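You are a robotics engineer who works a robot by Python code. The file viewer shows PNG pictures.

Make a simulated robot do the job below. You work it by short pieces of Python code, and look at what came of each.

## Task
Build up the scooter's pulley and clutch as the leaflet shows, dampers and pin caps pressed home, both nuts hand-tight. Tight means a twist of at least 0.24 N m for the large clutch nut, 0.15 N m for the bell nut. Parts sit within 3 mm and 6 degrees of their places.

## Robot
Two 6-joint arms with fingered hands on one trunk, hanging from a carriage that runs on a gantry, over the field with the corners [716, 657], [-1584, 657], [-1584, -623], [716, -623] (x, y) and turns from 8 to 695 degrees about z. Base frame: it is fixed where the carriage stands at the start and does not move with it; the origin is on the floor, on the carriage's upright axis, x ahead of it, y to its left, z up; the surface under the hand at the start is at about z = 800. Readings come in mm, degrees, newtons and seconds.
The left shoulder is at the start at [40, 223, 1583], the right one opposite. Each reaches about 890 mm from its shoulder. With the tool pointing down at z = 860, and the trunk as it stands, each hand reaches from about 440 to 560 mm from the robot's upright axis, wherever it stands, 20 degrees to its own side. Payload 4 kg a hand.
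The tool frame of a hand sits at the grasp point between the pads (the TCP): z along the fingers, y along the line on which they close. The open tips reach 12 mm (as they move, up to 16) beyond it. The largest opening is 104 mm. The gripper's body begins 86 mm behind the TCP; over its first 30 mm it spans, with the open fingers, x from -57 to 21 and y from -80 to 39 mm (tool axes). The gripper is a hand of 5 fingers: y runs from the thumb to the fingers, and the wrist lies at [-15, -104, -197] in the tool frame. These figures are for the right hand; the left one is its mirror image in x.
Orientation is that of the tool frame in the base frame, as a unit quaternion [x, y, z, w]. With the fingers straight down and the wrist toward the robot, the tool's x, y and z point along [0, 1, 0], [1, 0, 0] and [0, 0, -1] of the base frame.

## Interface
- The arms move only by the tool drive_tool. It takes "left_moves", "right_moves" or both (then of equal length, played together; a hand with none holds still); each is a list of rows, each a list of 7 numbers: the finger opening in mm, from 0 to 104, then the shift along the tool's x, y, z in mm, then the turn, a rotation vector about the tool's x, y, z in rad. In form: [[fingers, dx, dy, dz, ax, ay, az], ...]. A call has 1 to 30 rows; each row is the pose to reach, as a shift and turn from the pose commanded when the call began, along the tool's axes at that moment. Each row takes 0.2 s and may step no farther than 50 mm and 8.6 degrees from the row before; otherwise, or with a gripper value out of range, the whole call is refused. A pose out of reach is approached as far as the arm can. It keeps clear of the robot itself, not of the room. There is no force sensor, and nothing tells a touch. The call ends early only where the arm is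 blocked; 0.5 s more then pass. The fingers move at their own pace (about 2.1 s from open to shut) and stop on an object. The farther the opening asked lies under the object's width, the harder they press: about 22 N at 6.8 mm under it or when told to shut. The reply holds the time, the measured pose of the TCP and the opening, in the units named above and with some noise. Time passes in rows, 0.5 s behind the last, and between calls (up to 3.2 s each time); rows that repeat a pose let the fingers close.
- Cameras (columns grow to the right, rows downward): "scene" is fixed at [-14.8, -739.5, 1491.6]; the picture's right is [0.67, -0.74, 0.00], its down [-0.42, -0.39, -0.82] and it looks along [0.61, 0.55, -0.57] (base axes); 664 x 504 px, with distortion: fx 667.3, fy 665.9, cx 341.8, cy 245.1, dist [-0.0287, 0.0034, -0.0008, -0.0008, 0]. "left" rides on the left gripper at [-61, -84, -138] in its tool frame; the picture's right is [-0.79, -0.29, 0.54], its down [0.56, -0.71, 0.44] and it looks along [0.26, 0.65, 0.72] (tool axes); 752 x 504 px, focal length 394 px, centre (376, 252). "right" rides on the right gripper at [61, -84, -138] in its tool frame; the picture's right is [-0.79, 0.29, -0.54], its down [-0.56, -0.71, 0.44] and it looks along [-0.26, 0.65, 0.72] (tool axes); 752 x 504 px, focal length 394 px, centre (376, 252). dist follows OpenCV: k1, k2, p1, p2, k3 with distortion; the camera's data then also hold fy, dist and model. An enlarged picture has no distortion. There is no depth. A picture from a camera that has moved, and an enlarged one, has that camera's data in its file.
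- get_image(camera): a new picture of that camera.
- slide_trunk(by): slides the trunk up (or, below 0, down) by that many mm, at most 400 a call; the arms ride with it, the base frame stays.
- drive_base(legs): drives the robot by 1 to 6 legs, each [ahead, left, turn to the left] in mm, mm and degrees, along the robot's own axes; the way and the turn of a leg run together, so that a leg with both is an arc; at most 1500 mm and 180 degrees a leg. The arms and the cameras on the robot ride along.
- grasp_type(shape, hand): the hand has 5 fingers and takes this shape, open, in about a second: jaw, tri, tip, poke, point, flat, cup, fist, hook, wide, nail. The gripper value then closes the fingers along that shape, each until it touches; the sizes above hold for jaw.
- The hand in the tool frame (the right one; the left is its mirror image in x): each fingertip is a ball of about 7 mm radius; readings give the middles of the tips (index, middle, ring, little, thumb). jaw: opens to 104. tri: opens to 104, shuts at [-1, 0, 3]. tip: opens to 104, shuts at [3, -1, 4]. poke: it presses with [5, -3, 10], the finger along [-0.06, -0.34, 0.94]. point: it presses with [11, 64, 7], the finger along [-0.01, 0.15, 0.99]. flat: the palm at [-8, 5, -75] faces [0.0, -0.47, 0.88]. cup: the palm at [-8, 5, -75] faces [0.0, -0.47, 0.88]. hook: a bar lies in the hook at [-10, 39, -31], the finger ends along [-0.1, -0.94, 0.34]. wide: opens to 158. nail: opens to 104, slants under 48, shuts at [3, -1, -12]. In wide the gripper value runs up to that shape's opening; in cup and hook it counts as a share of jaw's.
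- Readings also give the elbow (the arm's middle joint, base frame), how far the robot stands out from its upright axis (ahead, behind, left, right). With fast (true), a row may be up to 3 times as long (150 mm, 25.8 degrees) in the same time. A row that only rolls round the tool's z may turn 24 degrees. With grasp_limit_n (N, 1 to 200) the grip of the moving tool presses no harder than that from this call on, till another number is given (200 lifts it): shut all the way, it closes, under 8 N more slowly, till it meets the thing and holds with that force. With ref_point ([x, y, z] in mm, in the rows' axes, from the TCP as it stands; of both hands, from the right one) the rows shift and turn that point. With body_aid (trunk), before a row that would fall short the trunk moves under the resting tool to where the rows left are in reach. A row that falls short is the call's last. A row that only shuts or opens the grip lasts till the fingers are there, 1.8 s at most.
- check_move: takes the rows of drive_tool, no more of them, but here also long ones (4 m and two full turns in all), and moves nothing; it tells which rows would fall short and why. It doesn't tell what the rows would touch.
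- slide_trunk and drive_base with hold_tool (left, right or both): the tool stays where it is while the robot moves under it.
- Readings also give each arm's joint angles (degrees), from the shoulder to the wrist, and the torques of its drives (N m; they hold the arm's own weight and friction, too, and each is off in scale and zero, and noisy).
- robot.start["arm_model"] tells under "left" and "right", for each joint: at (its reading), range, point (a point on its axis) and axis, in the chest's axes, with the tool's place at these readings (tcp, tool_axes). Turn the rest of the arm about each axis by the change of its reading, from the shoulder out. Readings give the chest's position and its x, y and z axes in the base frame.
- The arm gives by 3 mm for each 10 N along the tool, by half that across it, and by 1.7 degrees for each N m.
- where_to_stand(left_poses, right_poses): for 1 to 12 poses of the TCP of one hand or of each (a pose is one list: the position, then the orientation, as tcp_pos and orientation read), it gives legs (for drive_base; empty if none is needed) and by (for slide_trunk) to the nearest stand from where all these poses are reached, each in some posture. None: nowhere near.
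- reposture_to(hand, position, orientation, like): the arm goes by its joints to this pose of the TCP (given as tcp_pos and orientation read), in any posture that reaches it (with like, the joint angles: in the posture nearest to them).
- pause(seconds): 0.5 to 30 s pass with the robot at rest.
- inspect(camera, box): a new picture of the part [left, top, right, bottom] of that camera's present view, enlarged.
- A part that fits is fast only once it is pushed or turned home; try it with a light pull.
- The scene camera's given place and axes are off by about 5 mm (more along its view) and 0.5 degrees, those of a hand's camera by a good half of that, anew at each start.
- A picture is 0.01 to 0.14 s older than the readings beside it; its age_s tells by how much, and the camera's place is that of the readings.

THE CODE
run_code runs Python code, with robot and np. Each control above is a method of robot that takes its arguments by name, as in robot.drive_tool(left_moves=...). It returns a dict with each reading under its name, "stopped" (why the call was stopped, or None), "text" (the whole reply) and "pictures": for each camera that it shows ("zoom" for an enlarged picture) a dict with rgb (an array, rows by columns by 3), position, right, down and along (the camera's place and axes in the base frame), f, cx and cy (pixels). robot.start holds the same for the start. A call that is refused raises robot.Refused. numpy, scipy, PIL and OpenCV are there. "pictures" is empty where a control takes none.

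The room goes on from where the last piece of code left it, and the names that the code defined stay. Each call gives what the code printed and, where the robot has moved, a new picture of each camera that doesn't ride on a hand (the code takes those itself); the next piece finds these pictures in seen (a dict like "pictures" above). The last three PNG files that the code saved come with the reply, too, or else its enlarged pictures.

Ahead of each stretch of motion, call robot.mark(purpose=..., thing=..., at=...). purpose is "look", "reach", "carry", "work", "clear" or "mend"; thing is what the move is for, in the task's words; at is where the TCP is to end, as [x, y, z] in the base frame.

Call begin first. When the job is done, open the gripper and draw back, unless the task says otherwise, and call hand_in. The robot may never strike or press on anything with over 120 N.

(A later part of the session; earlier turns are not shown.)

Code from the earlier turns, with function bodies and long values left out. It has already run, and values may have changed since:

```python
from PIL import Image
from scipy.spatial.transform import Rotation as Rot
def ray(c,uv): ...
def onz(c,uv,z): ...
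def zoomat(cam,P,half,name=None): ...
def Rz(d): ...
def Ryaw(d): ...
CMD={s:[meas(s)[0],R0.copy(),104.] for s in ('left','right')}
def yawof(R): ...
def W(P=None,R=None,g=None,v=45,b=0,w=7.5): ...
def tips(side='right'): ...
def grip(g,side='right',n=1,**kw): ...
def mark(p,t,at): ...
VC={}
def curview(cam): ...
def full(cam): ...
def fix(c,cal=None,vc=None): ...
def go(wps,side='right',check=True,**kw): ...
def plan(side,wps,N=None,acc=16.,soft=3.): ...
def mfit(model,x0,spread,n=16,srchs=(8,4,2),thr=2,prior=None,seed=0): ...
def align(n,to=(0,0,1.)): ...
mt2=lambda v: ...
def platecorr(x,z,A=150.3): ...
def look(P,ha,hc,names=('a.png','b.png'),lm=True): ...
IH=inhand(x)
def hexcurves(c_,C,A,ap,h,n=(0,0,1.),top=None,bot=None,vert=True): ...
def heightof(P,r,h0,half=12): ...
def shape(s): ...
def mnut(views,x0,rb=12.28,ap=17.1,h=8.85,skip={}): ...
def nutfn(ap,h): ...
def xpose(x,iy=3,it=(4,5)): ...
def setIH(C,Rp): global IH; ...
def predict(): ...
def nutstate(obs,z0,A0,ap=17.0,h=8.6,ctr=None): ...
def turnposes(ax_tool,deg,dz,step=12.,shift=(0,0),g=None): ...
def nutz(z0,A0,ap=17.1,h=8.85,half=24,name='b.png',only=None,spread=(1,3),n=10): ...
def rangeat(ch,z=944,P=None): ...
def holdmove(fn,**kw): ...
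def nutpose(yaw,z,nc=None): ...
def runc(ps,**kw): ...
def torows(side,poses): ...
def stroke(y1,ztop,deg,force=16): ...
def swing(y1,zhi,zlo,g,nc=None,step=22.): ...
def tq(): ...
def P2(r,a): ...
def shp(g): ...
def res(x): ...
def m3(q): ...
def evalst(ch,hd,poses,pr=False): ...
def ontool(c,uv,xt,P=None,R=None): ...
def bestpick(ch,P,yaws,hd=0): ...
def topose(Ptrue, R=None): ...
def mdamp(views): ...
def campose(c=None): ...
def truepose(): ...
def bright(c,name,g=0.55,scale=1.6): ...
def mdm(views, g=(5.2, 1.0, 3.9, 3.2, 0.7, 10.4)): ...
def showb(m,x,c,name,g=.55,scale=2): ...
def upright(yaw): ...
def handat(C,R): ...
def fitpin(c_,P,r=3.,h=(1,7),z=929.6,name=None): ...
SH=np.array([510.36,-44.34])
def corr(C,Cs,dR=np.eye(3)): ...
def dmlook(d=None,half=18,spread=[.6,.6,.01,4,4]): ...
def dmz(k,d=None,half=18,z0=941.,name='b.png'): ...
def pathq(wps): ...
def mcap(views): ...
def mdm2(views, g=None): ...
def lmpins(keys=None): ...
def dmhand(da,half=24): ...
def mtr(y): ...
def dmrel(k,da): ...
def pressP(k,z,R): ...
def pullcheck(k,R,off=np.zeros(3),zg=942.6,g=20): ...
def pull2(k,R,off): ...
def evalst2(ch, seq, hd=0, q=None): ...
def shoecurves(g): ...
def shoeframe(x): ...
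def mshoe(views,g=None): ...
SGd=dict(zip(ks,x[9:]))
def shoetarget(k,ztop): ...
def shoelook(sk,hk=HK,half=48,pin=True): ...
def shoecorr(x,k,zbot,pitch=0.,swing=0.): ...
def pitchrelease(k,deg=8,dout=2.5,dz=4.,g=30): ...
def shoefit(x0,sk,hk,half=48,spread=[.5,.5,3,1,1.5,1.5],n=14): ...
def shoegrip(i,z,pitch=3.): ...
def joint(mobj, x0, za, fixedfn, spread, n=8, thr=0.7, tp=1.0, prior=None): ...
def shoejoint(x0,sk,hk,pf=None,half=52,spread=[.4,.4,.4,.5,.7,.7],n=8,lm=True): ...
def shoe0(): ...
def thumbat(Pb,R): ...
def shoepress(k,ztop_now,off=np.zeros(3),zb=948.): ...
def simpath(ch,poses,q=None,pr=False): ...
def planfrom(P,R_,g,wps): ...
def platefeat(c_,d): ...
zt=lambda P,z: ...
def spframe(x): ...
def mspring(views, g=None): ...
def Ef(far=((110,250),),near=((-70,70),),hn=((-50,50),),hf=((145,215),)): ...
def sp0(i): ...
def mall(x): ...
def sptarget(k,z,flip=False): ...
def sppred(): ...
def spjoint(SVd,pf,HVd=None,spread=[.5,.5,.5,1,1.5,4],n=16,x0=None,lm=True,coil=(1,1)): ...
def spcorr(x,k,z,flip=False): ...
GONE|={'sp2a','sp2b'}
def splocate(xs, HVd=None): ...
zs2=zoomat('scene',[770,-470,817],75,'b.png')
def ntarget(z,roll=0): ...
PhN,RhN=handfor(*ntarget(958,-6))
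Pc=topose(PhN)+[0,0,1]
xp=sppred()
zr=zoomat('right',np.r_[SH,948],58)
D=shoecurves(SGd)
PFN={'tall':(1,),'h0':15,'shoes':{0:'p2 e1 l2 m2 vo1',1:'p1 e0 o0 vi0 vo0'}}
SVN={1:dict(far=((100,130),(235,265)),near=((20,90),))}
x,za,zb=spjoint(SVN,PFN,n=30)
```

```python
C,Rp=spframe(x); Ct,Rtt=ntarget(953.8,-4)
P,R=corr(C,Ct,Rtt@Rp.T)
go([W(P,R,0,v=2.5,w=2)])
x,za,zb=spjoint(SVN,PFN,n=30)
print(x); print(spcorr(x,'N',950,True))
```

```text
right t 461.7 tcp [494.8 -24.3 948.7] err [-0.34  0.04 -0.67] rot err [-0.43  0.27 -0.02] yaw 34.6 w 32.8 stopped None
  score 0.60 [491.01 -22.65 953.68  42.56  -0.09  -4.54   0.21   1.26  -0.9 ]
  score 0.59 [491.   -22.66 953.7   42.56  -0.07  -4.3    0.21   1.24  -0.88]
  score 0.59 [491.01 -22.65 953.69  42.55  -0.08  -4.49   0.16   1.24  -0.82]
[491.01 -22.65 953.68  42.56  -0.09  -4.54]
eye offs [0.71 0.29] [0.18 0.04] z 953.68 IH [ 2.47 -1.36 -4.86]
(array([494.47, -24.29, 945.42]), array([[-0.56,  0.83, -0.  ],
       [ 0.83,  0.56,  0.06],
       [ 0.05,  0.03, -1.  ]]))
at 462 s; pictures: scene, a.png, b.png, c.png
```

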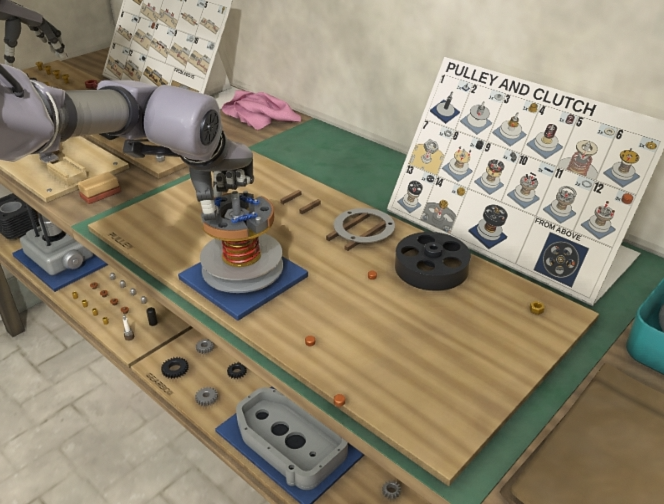

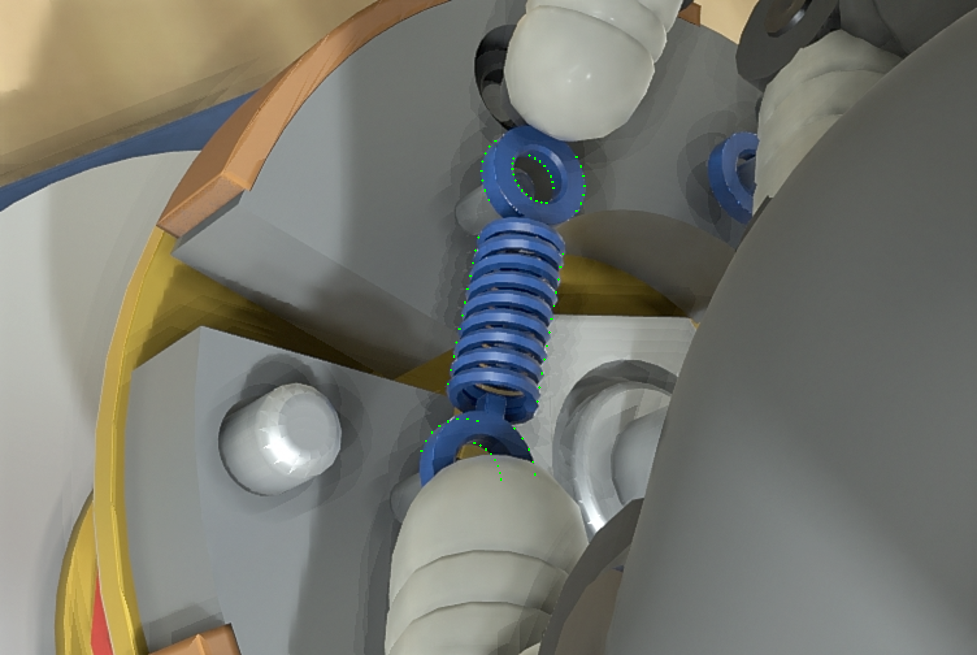

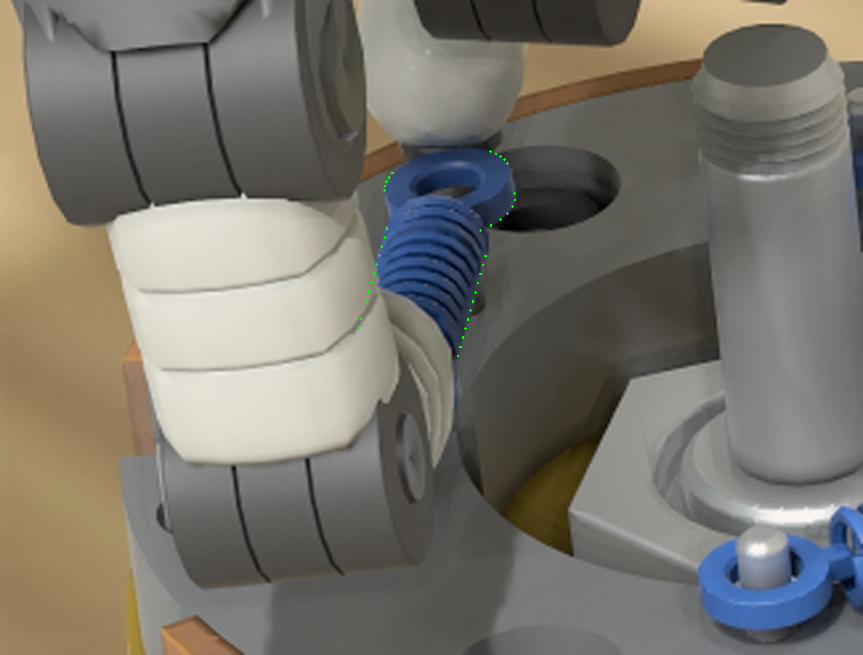

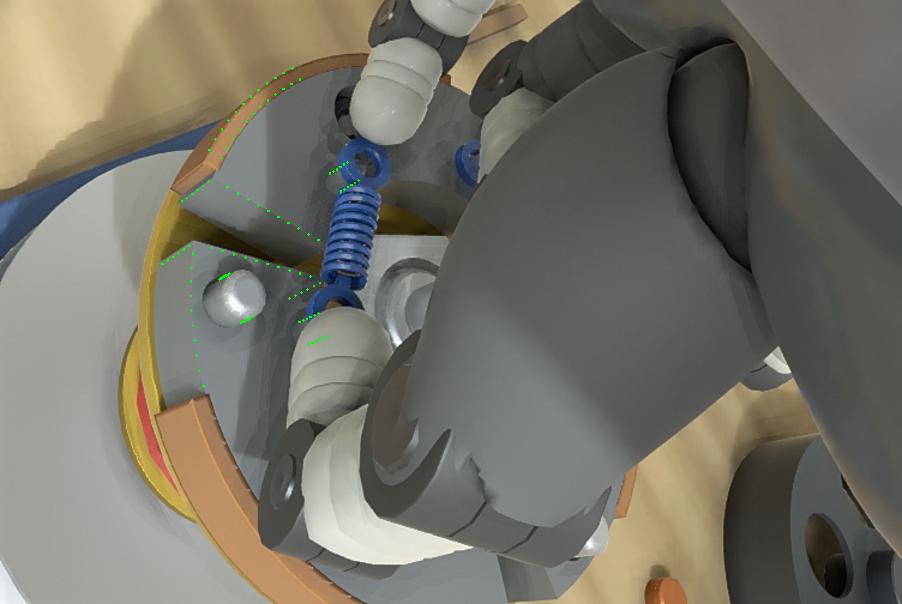

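```python
C,Rp=spframe(x); Ct,Rtt=ntarget(949.4,-4)
P,R=corr(C,Ct,Rtt@Rp.T)
go([W(P+[0,0,3.6],R,0,v=1.5),W(P,R,0,v=1.5)])
x,za,zb=spjoint(SVN,PFN,n=30)
print(x); print(spcorr(x,'N',950,True))
```

```text
right t 462.7 tcp [493.5 -24.9 945.4] err [-1.15 -0.4   0.35] rot err [-0.44  0.2  -0.2 ] yaw 34.1 w 32.8 stopped None
  score 0.56 [490.82 -22.96 949.55  42.97   1.7   -5.38   1.3    1.55  -0.43]
  score 0.55 [490.75 -22.98 949.55  43.     1.44  -5.56   1.46   1.57  -0.63]
  score 0.54 [490.56 -23.6  950.55  43.7    0.13  -5.51  -1.05   0.9    3.12]
[490.82 -22.96 949.55  42.97   1.7   -5.38]
eye offs [ 0.6  -0.09] [-0.08 -0.2 ] z 949.55 IH [ 2.16 -0.64 -5.11]
(array([494.16, -23.93, 945.24]), array([[-0.55,  0.84,  0.  ],
       [ 0.83,  0.55,  0.1 ],
       [ 0.08,  0.05, -1.  ]]))
at 463 s; pictures: scene, a.png, b.png, c.png
```

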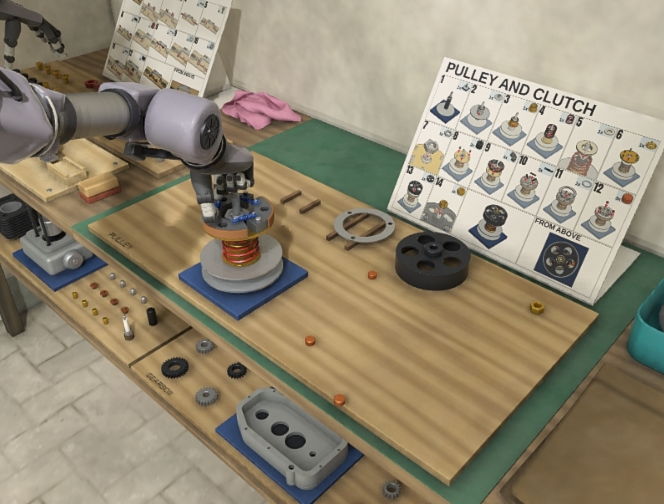

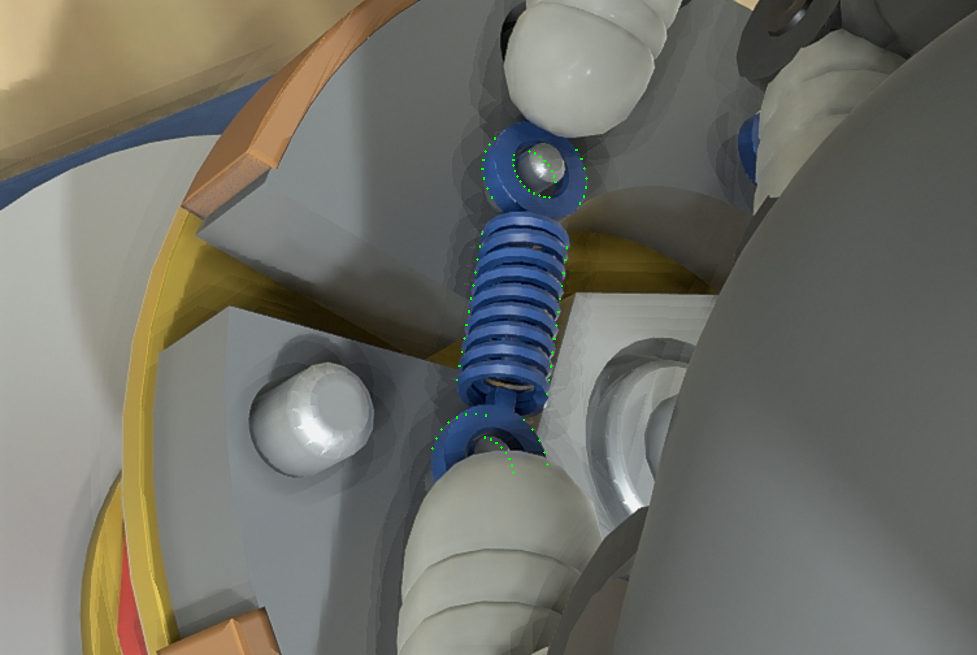

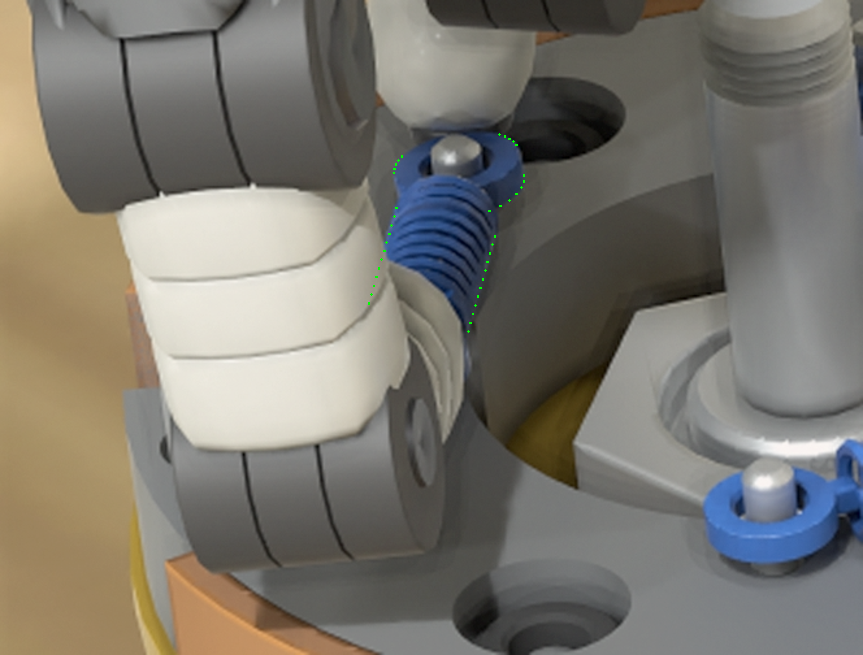

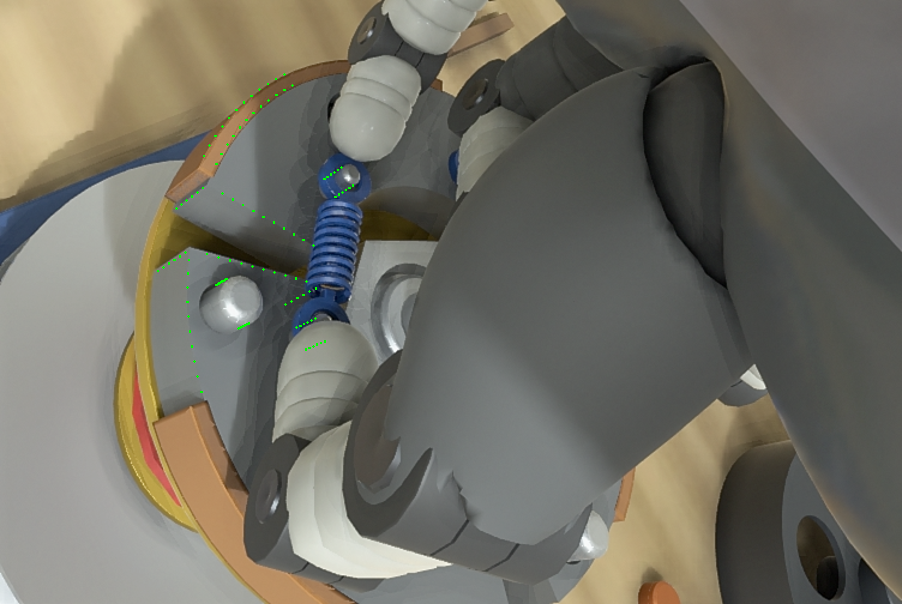

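```python
P,R,_=CMD['right']
mark('clear','third link spring',P+[10,0,48])
grip(47)
go([W(P+[0,0,22],R,47,v=12,b=10),W(P+[10,0,48],Ryaw(28),47,v=25)])
za,zb=look(np.r_[SH,948],58,55)
```

```text
right t 464.2 tcp [493.1 -25.7 946.2] err [-1.55 -1.2   1.15] rot err [-0.4   0.05 -0.1 ] yaw 34.2 w 47.4 stopped None
right t 465.8 tcp [504.2 -24.2 993.2] err [-0.45  0.3   0.15] rot err [-0.29  0.18 -0.1 ] yaw 27.9 w 47.4 stopped None
view not pinned
at 466 s; pictures: scene, a.png, b.png
```

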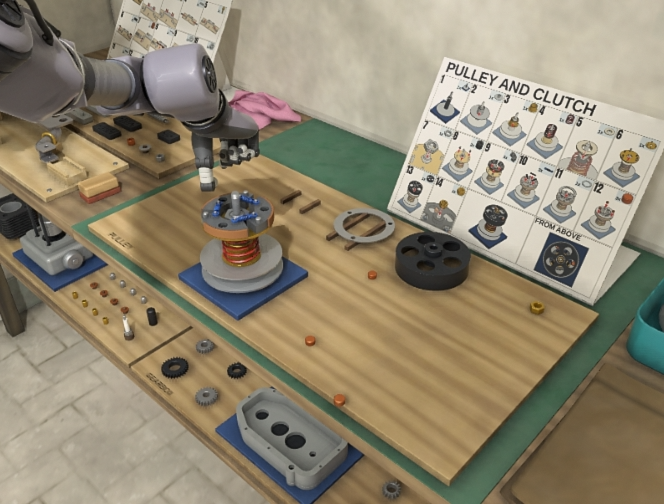

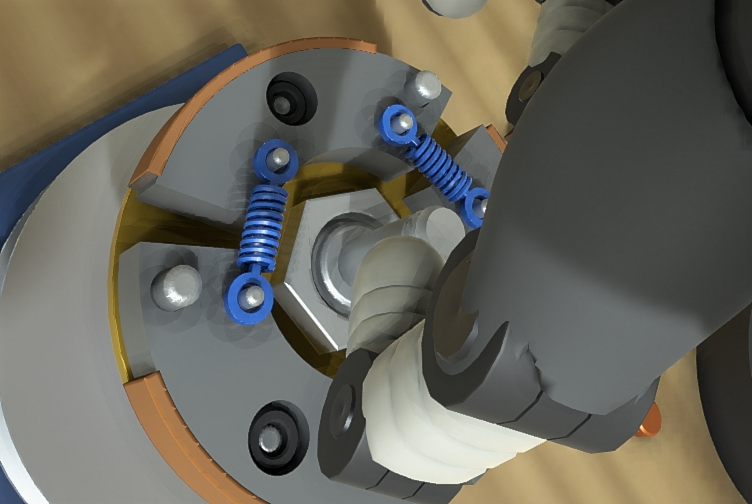

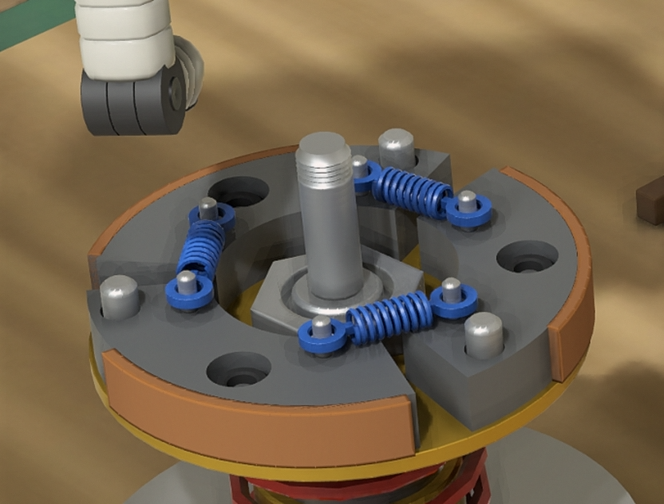

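```python
SVa={1:dict(far=((100,150),(210,260)),near=((-80,80),)),-1:dict(far=((100,150),(210,260)),near=((-80,80),))}
for k,fl in (('N',True),('E',False),('S',False)):
    C,Rp=sptarget(k,947.4,fl); yw=np.degrees(np.arctan2(Rp[1,0],Rp[0,0]))
    zs=zoomat('scene',C,24); m=mspring([(zs,SVa,1)])
    y=mfit(lambda y:m(np.r_[C[0]+y[0],C[1]+y[1],y[2],y[3],y[4],y[5]]),np.r_[0,0,947.4,yw,0,0],[.3,.3,1,1,2,3],n=8,thr=.7,prior=[.4,.4,50,50,50,50]); print(k,y)
zr=zoomat('scene',[752,-95,824],62,'a.png'); zbl=zoomat('scene',[740,-250,835],80,'b.png')
```

```text
score 0.77 [  0.04  -0.69 947.73  41.63  -0.01   0.06]
  score 0.76 [ -0.14  -0.91 947.9   41.69   0.03  -0.14]
  score 0.76 [  0.05  -0.65 947.71  41.65   0.01   0.05]
N [  0.04  -0.69 947.73  41.63  -0.01   0.06]
  score 0.76 [  0.11   0.02 947.67 103.18  -0.07  -0.2 ]
  score 0.75 [  0.17   0.08 947.62 103.17  -0.08  -0.  ]
  score 0.75 [  0.12   0.03 947.65 103.11  -0.03  -0.1 ]
E [  0.11   0.02 947.67 103.18  -0.07  -0.2 ]
  score 0.81 [  0.22   0.01 947.41 -20.26   0.05   0.32]
  score 0.81 [  0.14  -0.1  947.5  -20.21   0.08   0.27]
  score 0.69 [  0.24   0.14 947.41 -19.54   0.28   0.35]
S [  0.22   0.01 947.41 -20.26   0.05   0.32]
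at 466 s; pictures: a.png, b.png
```

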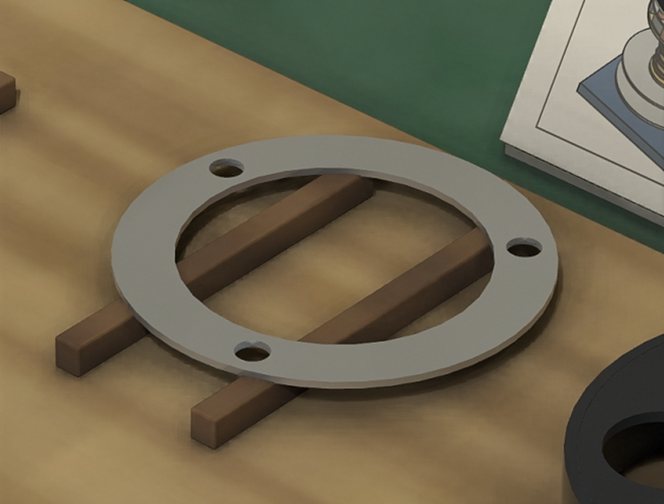

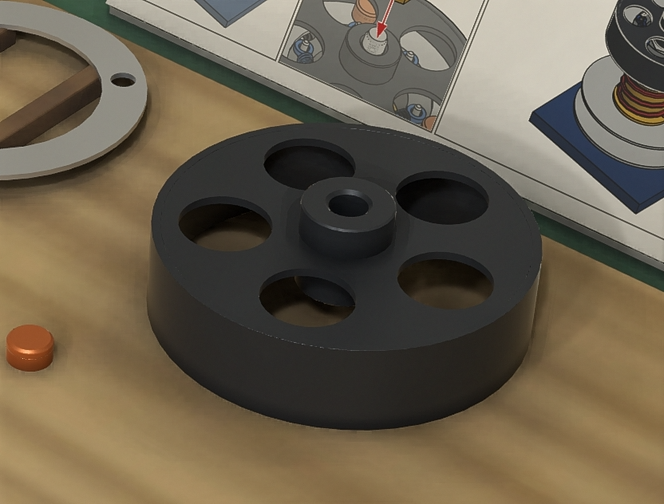

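```python
RG=dict(ro=55.,ri=39.,th=2.,rh=47.,Rh=4.4)
def rframe(x):
    n=np.array([np.tan(np.radians(x[4])),np.tan(np.radians(x[5])),1.]); n/=np.linalg.norm(n)
    return np.array(x[:3],float),align((0,0,1.),n)@Rz(x[3])
def mring(views,g=None):
    # views: (cam, dict(ot,ob,it,ib: arcs in degrees rel. to the first hole; holes: indices))
    def m(x):
        G=g or RG; C,Rr=rframe(x); o=[]
        for c_,d in views:
            for key,r,h in (('ot',G['ro'],0),('ob',G['ro'],-G['th']),('it',G['ri'],0),('ib',G['ri'],-G['th'])):
                for a0,a1 in d.get(key,()):
                    a=np.radians(np.linspace(a0,a1,max(5,int((a1-a0)/3)))); o.append((c_,C+np.c_[r*np.cos(a),r*np.sin(a),0*a+h]@Rr.T))
            for k in d.get('holes',()):
                a=np.radians(np.linspace(0,360,20)); o.append((c_,C+(np.c_[G['Rh']*np.cos(a),G['Rh']*np.sin(a),0*a]+P2(G['rh'],120*k))@Rr.T))
        return o
    return m
# camera bearing seen from the ring
cb=np.degrees(np.arctan2(*(fix(zr)['position'][:2]-[752,-95])[::-1])); print(cb)
def rel(a0,a1,y0): return (cb+a0-y0,cb+a1-y0)
y0=-43.9
VR=dict(ot=(rel(100,260,y0),),ob=(rel(-80,80,y0),),it=(rel(-80,80,y0),),ib=(rel(115,245,y0),),holes=(0,1,2))
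def mm(y): return mring([(zr,VR)],dict(ro=y[3],ri=y[4],th=y[5],rh=y[6],Rh=y[7]))(np.r_[y[0],y[1],824.1,y[2],0,0])
y=mfit(mm,np.r_[752.2,-95.6,y0,55,39,2,47,4.4],[.5,.5,.5,.7,.7,.3,.2,.1],n=16,thr=.7)
showb(mm,y,zr,'a.png',g=.8,scale=1.5); print(y)
for uv in [(56,337),(78,346),(192,409),(215,419),(322,178),(375,185),(478,230),(493,245)]: print(uv,onz(zr,uv,822))
```

```text
-140.03333023351863
  score 0.94 [751.94 -95.8  -43.87  55.01  39.41   2.    47.08   4.39]
  score 0.94 [751.94 -95.79 -43.88  55.01  39.41   2.01  47.08   4.39]
  score 0.94 [751.94 -95.8  -43.88  55.01  39.41   2.    47.09   4.39]
[751.94 -95.8  -43.87  55.01  39.41   2.    47.08   4.39]
(56, 337) [695.92 -55.51 822.  ]
(78, 346) [696.69 -62.17 822.  ]
(192, 409) [ 695.52 -100.67  822.  ]
(215, 419) [ 696.13 -107.52  822.  ]
(322, 178) [794.68 -56.13 822.  ]
(375, 185) [801.28 -68.37 822.  ]
(478, 230) [ 802.61 -101.34  822.  ]
(493, 245) [ 799.78 -108.53  822.  ]
at 466 s; pictures: a.png
```

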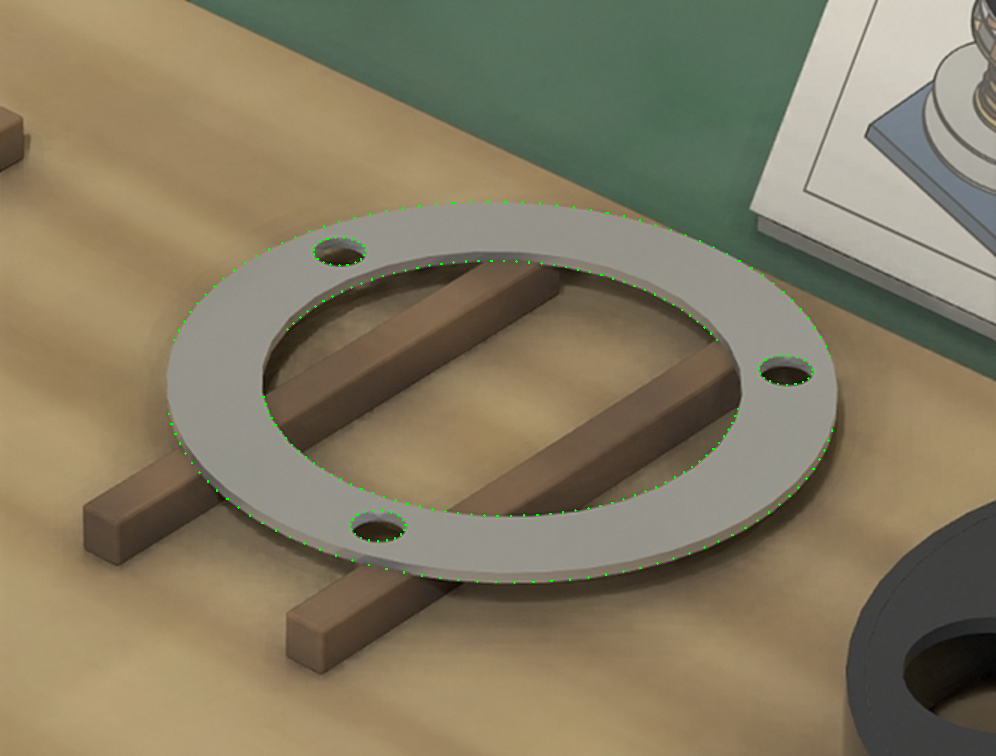

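```python
RG=dict(ro=55.,ri=39.4,th=2.,rh=47.08,Rh=4.39); XR=np.r_[751.94,-95.8,824.1,-43.87,0,0]
print(onz(zr,(78,377),813.6),onz(zr,(215,449),813.6))
GB=XR[3]+50; TR=np.r_[XR[:2]+P2(47.9,GB)[:2],827.8]; print(TR,GB)
mark('reach','ring',TR)
for k in ('ringA','ringB','ringC'): (GONE.add(k) if isinstance(GONE,set) else GONE.append(k))
ps=plan('right',[W([640,-55,995],Ryaw(18),47,v=48,b=80),W(TR+[-6,0,62],Ryaw(GB),47,v=45)]); runc(ps)
shape('tri')
zh=zoomat('right',[770,-90,822],65,'a.png'); zf=full('right'); Image.fromarray(zf['rgb']).save('b.png')
```

```text
[695.8  -62.88 813.6 ] [ 695.75 -107.92  813.6 ]
[799.57 -90.69 827.8 ] 6.130000000000003
right t 468.7 tcp [792.2 -90.7 889.8] err [-1.37 -0.01  0.  ] rot err [0.   0.   0.19] yaw 6.3 w 47.4 stopped None
tri [[10.9, 57.0, 3.0], [-10.4, 52.3, 4.7], [-26.1, -7.3, -55.3], [-42.4, -10.6, -62.4], [-0.4, -57.6, 1.5]] 96.3
at 470 s; pictures: scene, a.png, b.png
```

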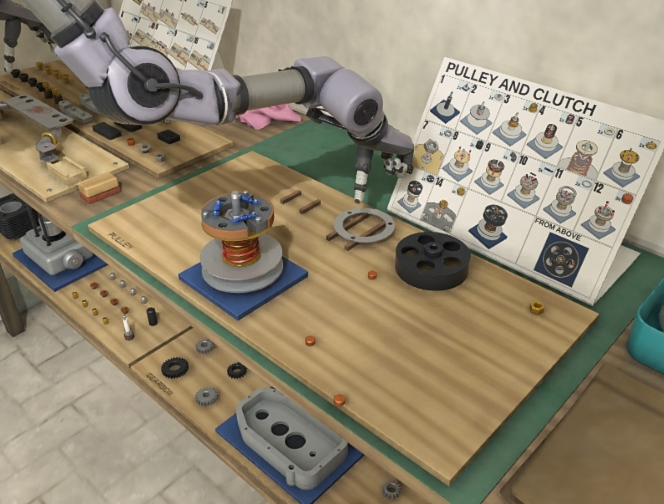

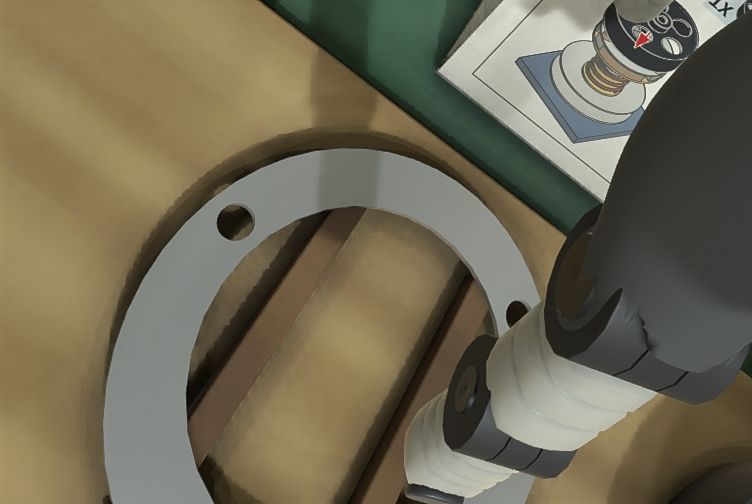

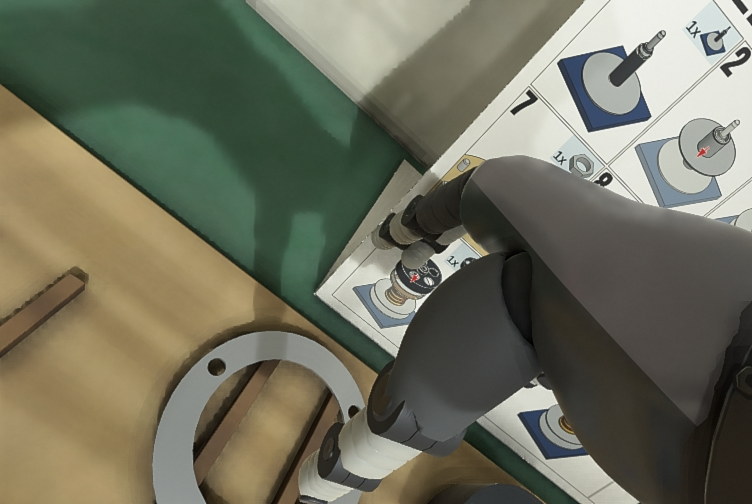

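```python
def ringlocate(d,name='a.png',half=65,ctr=None):
    zh=zoomat('right',ctr if ctr is not None else XR[:3]+[18,5,0],half); m=mring([(zh,d)]); v=curview('right')
    y=mfit(lambda t: m(XR-np.r_[t[:3],t[3],0,0]),np.zeros(4),[1,1,1,.3],n=16,thr=.7,prior=[3,3,3,.3]); VC[v]=VC.get(v,np.zeros(6))+np.r_[y[:3],0,0,0]; showb(m,XR,zh,name,g=.8,scale=1.2)
    Pt,Rt=truepose(); C,Rp=rframe(XR); print('tcp',Pt,'yaw',yawof(Rt),'band mid in tool',Rt.T@(C+P2(47.2,GB)-[0,0,1]-Pt),tips()[[0,1,4]].tolist()); return zh
zh=ringlocate(dict(ot=((15,100),),ob=((130,200),),it=((170,200),),ib=((20,130),),holes=(1,)))
for uv in [(366,209),(215,450),(332,210),(190,425),(472,275),(365,470)]: print(uv,onz(zh,uv,822.1))
```

```text
score 0.82 [-0.77  0.49  1.21 -0.09]
  score 0.82 [-0.77  0.49  1.19 -0.09]
  score 0.82 [-0.77  0.49  1.22 -0.1 ]
tcp [791.6  -91.23 889.96] yaw 6.303667908547682 band mid in tool [-0.23  7.18 66.87] [[10.9, 57.0, 3.0], [-10.4, 52.3, 4.7], [-0.4, -57.6, 1.5]]
(366, 209) [789.21 -78.24 822.1 ]
(215, 450) [727.71 -79.04 822.1 ]
(332, 210) [783.73 -70.92 822.1 ]
(190, 425) [729.06 -71.61 822.1 ]
(472, 275) [ 791.8  -112.93  822.1 ]
(365, 470) [ 739.65 -111.01  822.1 ]
at 474 s; pictures: a.png
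```

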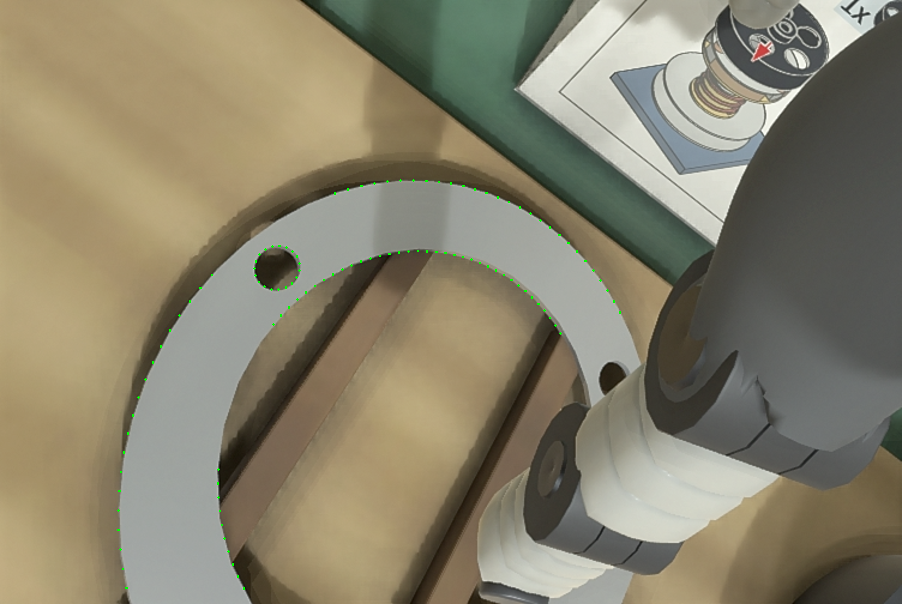

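```python
for uv in [(366,209),(215,450),(332,210),(190,425),(472,275),(365,470)]: print(uv,onz(fix(zh),uv,822.1))
for uv in [(56,337),(78,346),(192,409),(215,419)]: print(uv,onz(fix(zr),uv,822.1))
f2=fix(zs2); B=onz(f2,(507,200),801); A=onz(f2,(120,30),801); d=(B-A)/np.linalg.norm(B-A); o=f2['position']; r_=ray(f2,(597,0)); print(A,B,o+((B-o)@d)/(r_@d)*r_, onz(fix(zr),(503,150),801),onz(fix(zh),(437,72),803))
```

```text
(366, 209) [786.82 -76.78 822.1 ]
(215, 450) [723.2  -77.62 822.1 ]
(332, 210) [781.15 -69.2  822.1 ]
(190, 425) [724.59 -69.92 822.1 ]
(472, 275) [ 789.5  -112.68  822.1 ]
(365, 470) [ 735.55 -110.73  822.1 ]
(56, 337) [681.24 -68.36 822.1 ]
(78, 346) [682.04 -74.89 822.1 ]
(192, 409) [ 681.16 -112.64  822.1 ]
(215, 419) [ 681.8  -119.36  822.1 ]
[ 843.37 -358.55  801.  ] [ 848.31 -493.57  801.  ] [ 885.82 -492.2   858.29] [846.14 -74.   801.  ] [847.82 -75.33 803.  ]
at 474 s; pictures: none, as the robot has not moved
```

```python
GB=XR[3]+45; TR=np.r_[XR[:2]+P2(47.9,GB)[:2],827.8]
RR=Ryaw(GB)@Rot.from_euler('x',-2,degrees=True).as_matrix(); print(RR@np.array([0,15,0]))
if (RR@np.array([0,15,0]))[2]<0: RR=Ryaw(GB)@Rot.from_euler('x',2,degrees=True).as_matrix()
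print(RR@np.array([0,15,0]))
go([W(topose(TR+[0,0,12]),RR,30,v=20)])
zh=ringlocate(dict(ot=((65,110),),ob=((140,200),),it=((170,200),),ib=((75,130),),holes=(1,)))
zb=zoomat('scene',TR,40,'b.png')
```

```text
[14.99  0.3   0.52]
[14.99  0.3   0.52]
right t 478.9 tcp [800.5 -94.9 839.1] err [-1.3  -0.6  -0.53] rot err [-0.1  0.3  0. ] yaw 1.1 w 30.3 stopped None
  score 0.69 [-0.49  0.57 -0.23 -0.3 ]
  score 0.69 [-0.47  0.57 -0.27 -0.29]
  score 0.69 [-0.46  0.57 -0.31 -0.32]
tcp [799.72 -94.73 839.12] yaw 1.1969974188660504 band mid in tool [-0.08 -1.04 15.99] [[7.4, 21.1, 4.0], [-10.1, 22.3, 4.0], [-0.8, -22.2, 3.3]]
at 479 s; pictures: scene, a.png, b.png
```

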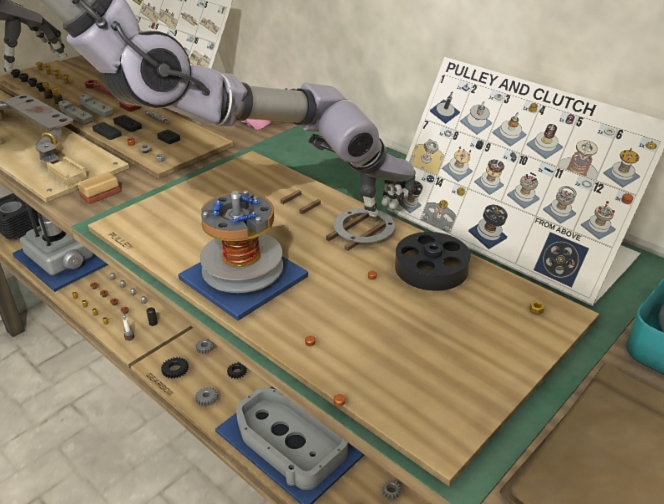

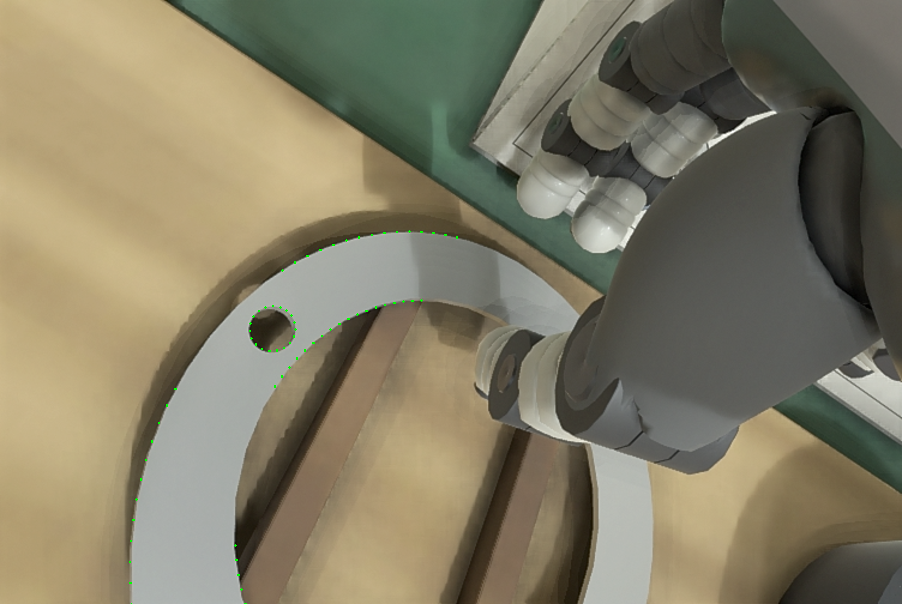

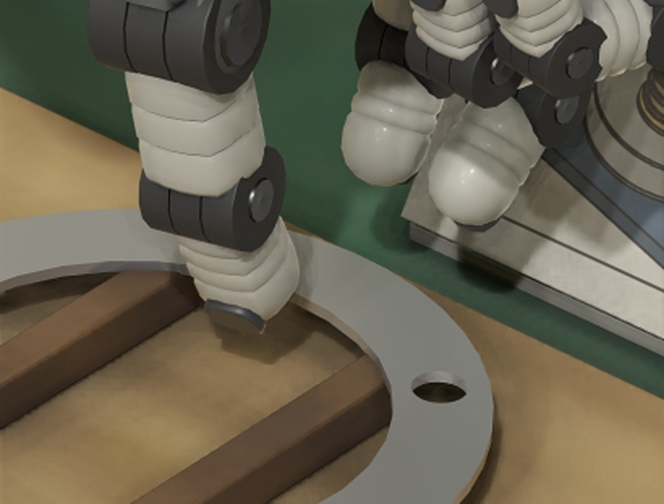

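```python
Pt,Rt=truepose(); Bm=XR[:3]+P2(47.2,GB)-[0,0,1]
Ttrue=Bm-Rt@np.array([-1,0,4.9]); print(Ttrue)
go([W(topose(Ttrue),RR,30,v=5)])
zh=ringlocate(dict(ot=((70,110),),ob=((140,200),),it=((170,200),),ib=((75,130),),holes=(1,)))
zb=zoomat('scene',TR,40,'b.png')
```

```text
[798.97 -93.86 828.  ]
right t 480.0 tcp [798.2 -94.8 828.8] err [-2.85 -1.37  0.29] rot err [-0.02  0.22  0.  ] yaw 1.1 w 29.1 stopped None
  score 0.69 [-0.19  0.09  0.14 -0.26]
  score 0.69 [-0.19  0.08  0.14 -0.25]
  score 0.69 [-0.15  0.08  0.08 -0.22]
tcp [798.96 -94.18 827.82] yaw 1.1425362225990388 band mid in tool [-0.67  0.02  4.73] [[7.3, 21.8, 3.6], [-10.1, 22.3, 4.0], [0.1, -23.1, 2.9]]
at 480 s; pictures: scene, a.png, b.png
```

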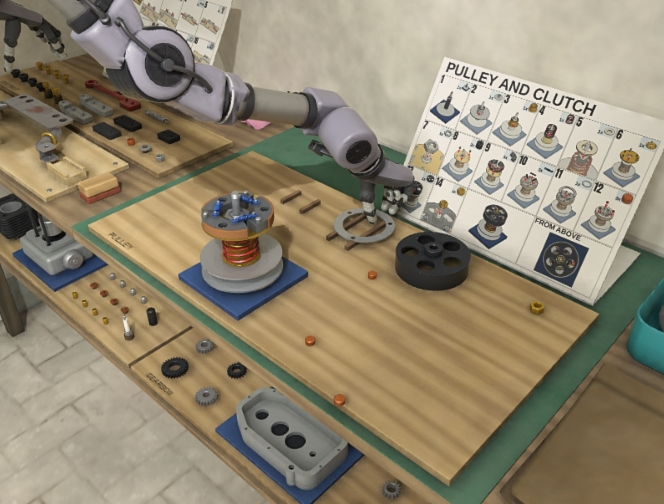

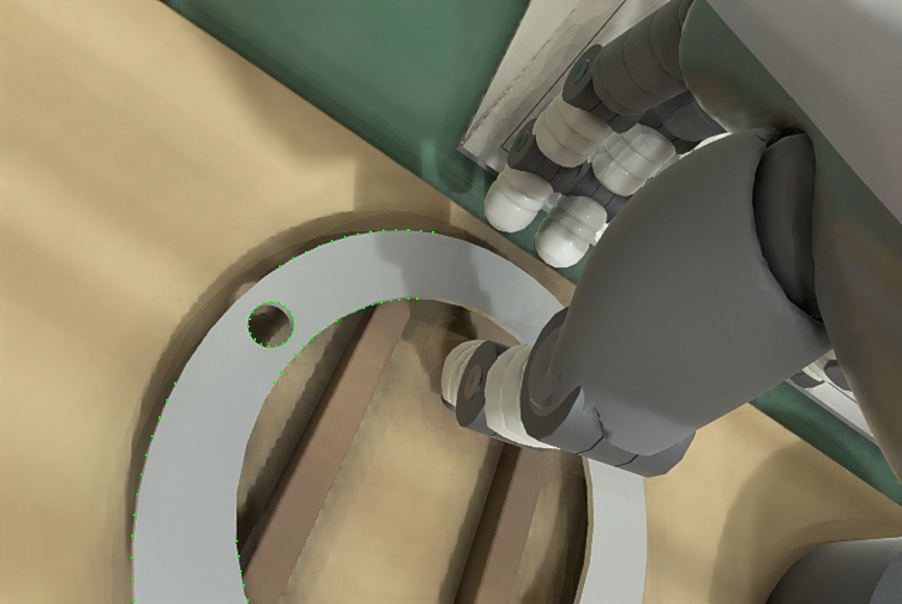

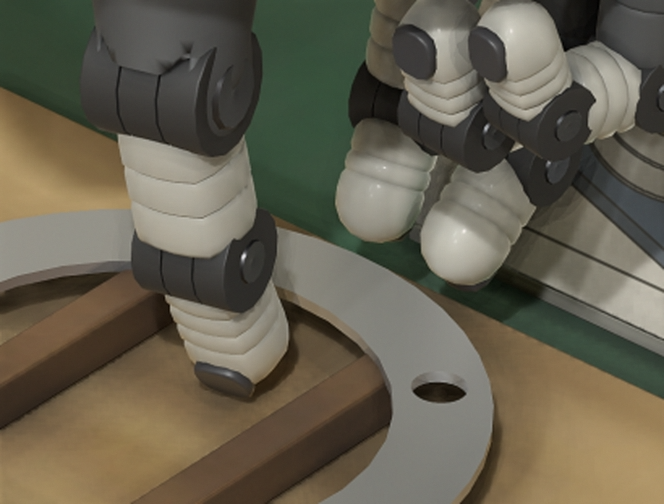

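```python
grip(0,grasp_limit_n=12)
print(tips()[[0,1,4]])
za=zoomat('right',TR-[15,-10,4],45,'a.png'); zb=zoomat('scene',[765,-95,826],55,'b.png')
```

```text
right t 481.7 tcp [798.1 -94.7 828.7] err [-2.95 -1.27  0.19] rot err [-0.1  0.3  0. ] yaw 1.1 w 8.5 stopped None
[[  6.1  12.3   3.6]
 [ -9.7  10.5   3.1]
 [ -0.5 -13.5   3.2]]
at 482 s; pictures: scene, a.png, b.png
```

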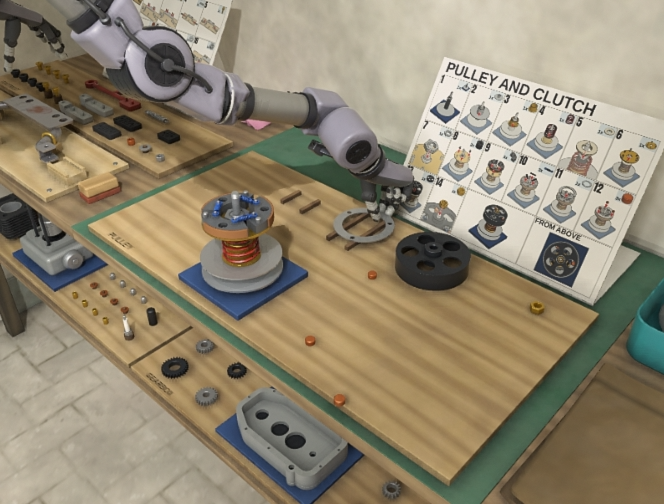

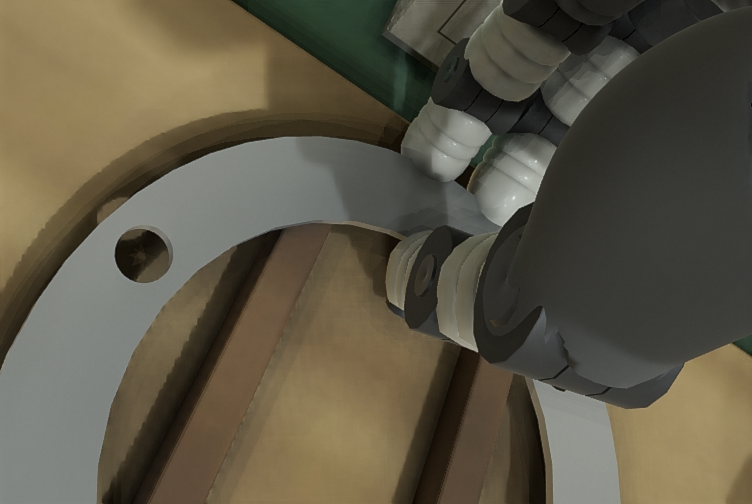

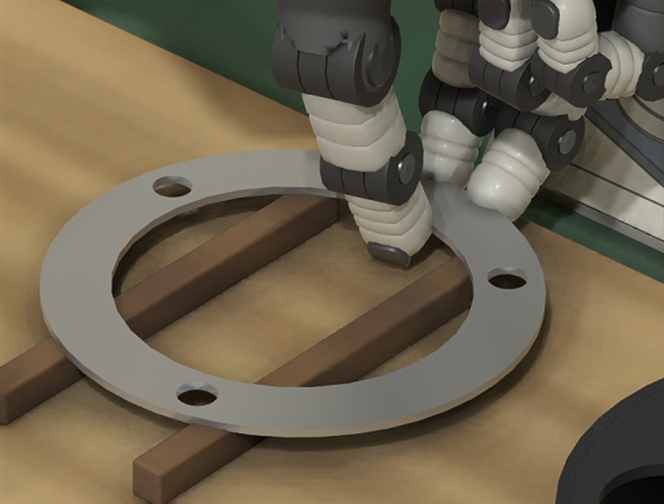

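```python
VRs=dict(ot=((115,165),),ob=((190,335),),it=((190,335),),ib=((100,140),),holes=(0,1,2))
VRh=dict(ot=((70,110),),ob=((140,200),),it=((170,200),),ib=((75,130),),holes=(1,))
zs=zoomat('scene',[752,-95,824],62); zh=zoomat('right',XR[:3]+[18,5,0],65)
m=mring([(zs,VRs),(zh,VRh)])
x,mm=joint(m,XR,zh,None,[1,1,.5,.5,.5,.5],n=12)
showb(mm,x,zs,'a.png',g=.8,scale=1.3); print(x)
zc=zoomat('scene',TR-[0,0,3],20,'b.png'); zd=zoomat('right',TR-[0,0,3],20,'c.png')
setIH(*rframe(x)); Pt,Rt=truepose(); print(Pt,IH[0])
```

```text
score 0.86 [751.56 -95.19 824.35 -44.47  -0.12  -0.03  -0.18   0.08   0.29]
  score 0.86 [751.67 -95.1  824.25 -44.46  -0.12  -0.03  -0.1    0.18   0.27]
  score 0.86 [751.69 -95.09 824.24 -44.47  -0.12  -0.03  -0.06   0.18   0.17]
[751.56 -95.19 824.35 -44.47  -0.12  -0.03]
[798.74 -94.18 827.84] [ -0.05 -47.27   2.17]
at 482 s; pictures: a.png, b.png, c.png
```

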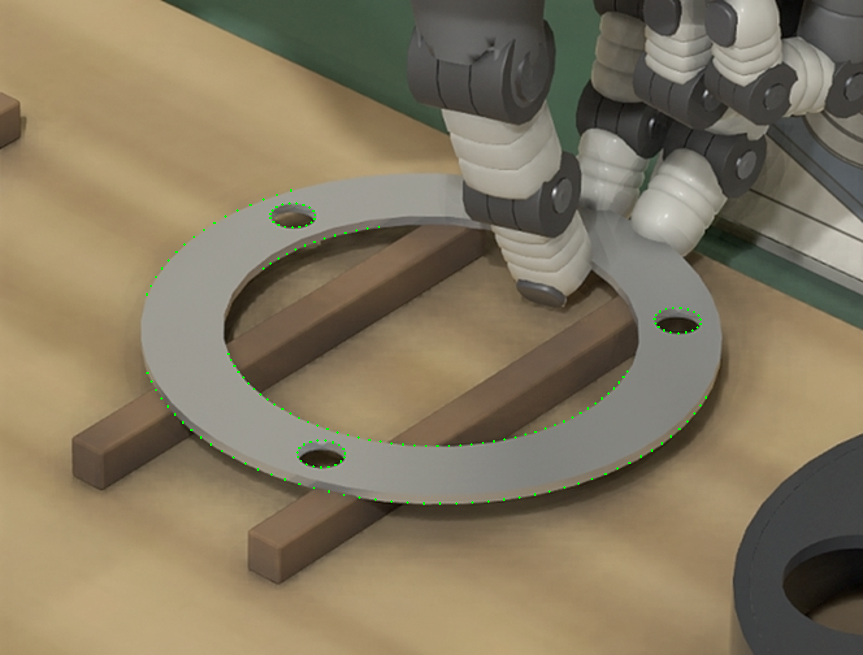

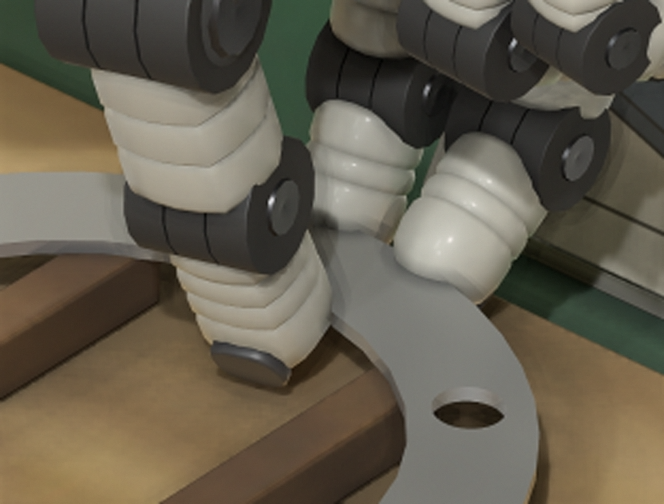

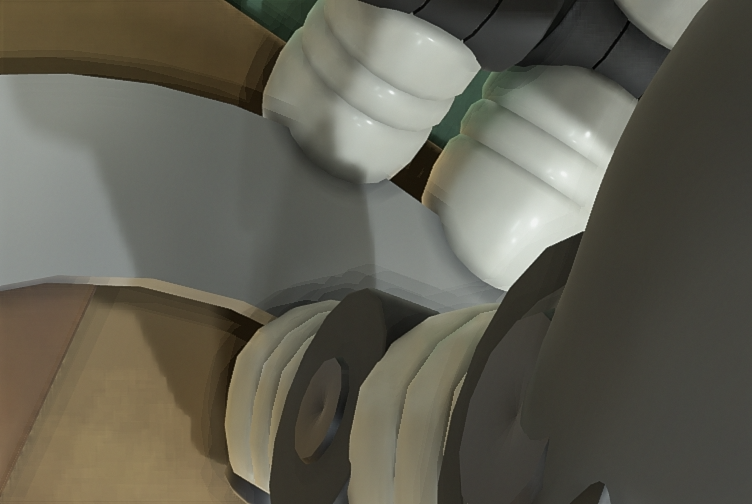

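```python
P,R,_=CMD['right']
mark('carry','ring',[545,-77,956])
go([W(P+[0,0,13],R,0,v=4)])
print(tips()[[0,1,4]])
def rpred():
    Pt,Rt=truepose(); C=Pt+Rt@IH[0]; Rp=Rt@IH[1]; n=Rp[:,2]; u=align((0,0,1.),n).T@Rp[:,0]
    return np.r_[C,np.degrees(np.arctan2(u[1],u[0])),np.degrees(np.arctan(n[0]/n[2])),np.degrees(np.arctan(n[1]/n[2]))]
x0=rpred(); print(x0)
zs=zoomat('scene',x0[:3],62); zh=zoomat('right',x0[:3]+[18,5,0],65)
m=mring([(zs,VRs),(zh,VRh)])
x,mm=joint(m,x0,zh,None,[1,1,2,.5,2,1],n=20)
showb(mm,x,zs,'a.png',g=.8,scale=1.3); showb(mm,x,zh,'b.png',g=.8,scale=1.1); print(x)
```

```text
right t 483.2 tcp [799.6 -93.4 840.4] err [-1.45  0.03 -1.11] rot err [-0.1  0.3  0. ] yaw 1.1 w 0.0 stopped None
[[  6.2   6.    5.1]
 [-10.    5.7   3. ]
 [ -0.3  -5.9   2.8]]
[751.87 -94.99 835.99 -44.62  -0.12  -0.18]
  score 0.28 [750.26 -95.66 837.85 -46.    -0.26   1.17   0.28  -0.23   0.37]
  score 0.28 [751.17 -93.06 836.14 -44.35   1.26  -0.56   1.64  -0.25  -1.52]
  score 0.28 [752.97 -93.93 834.34 -44.64   0.12   2.79  -0.63   0.66  -0.3 ]
[750.26 -95.66 837.85 -46.    -0.26   1.17]
at 483 s; pictures: scene, a.png, b.png
```

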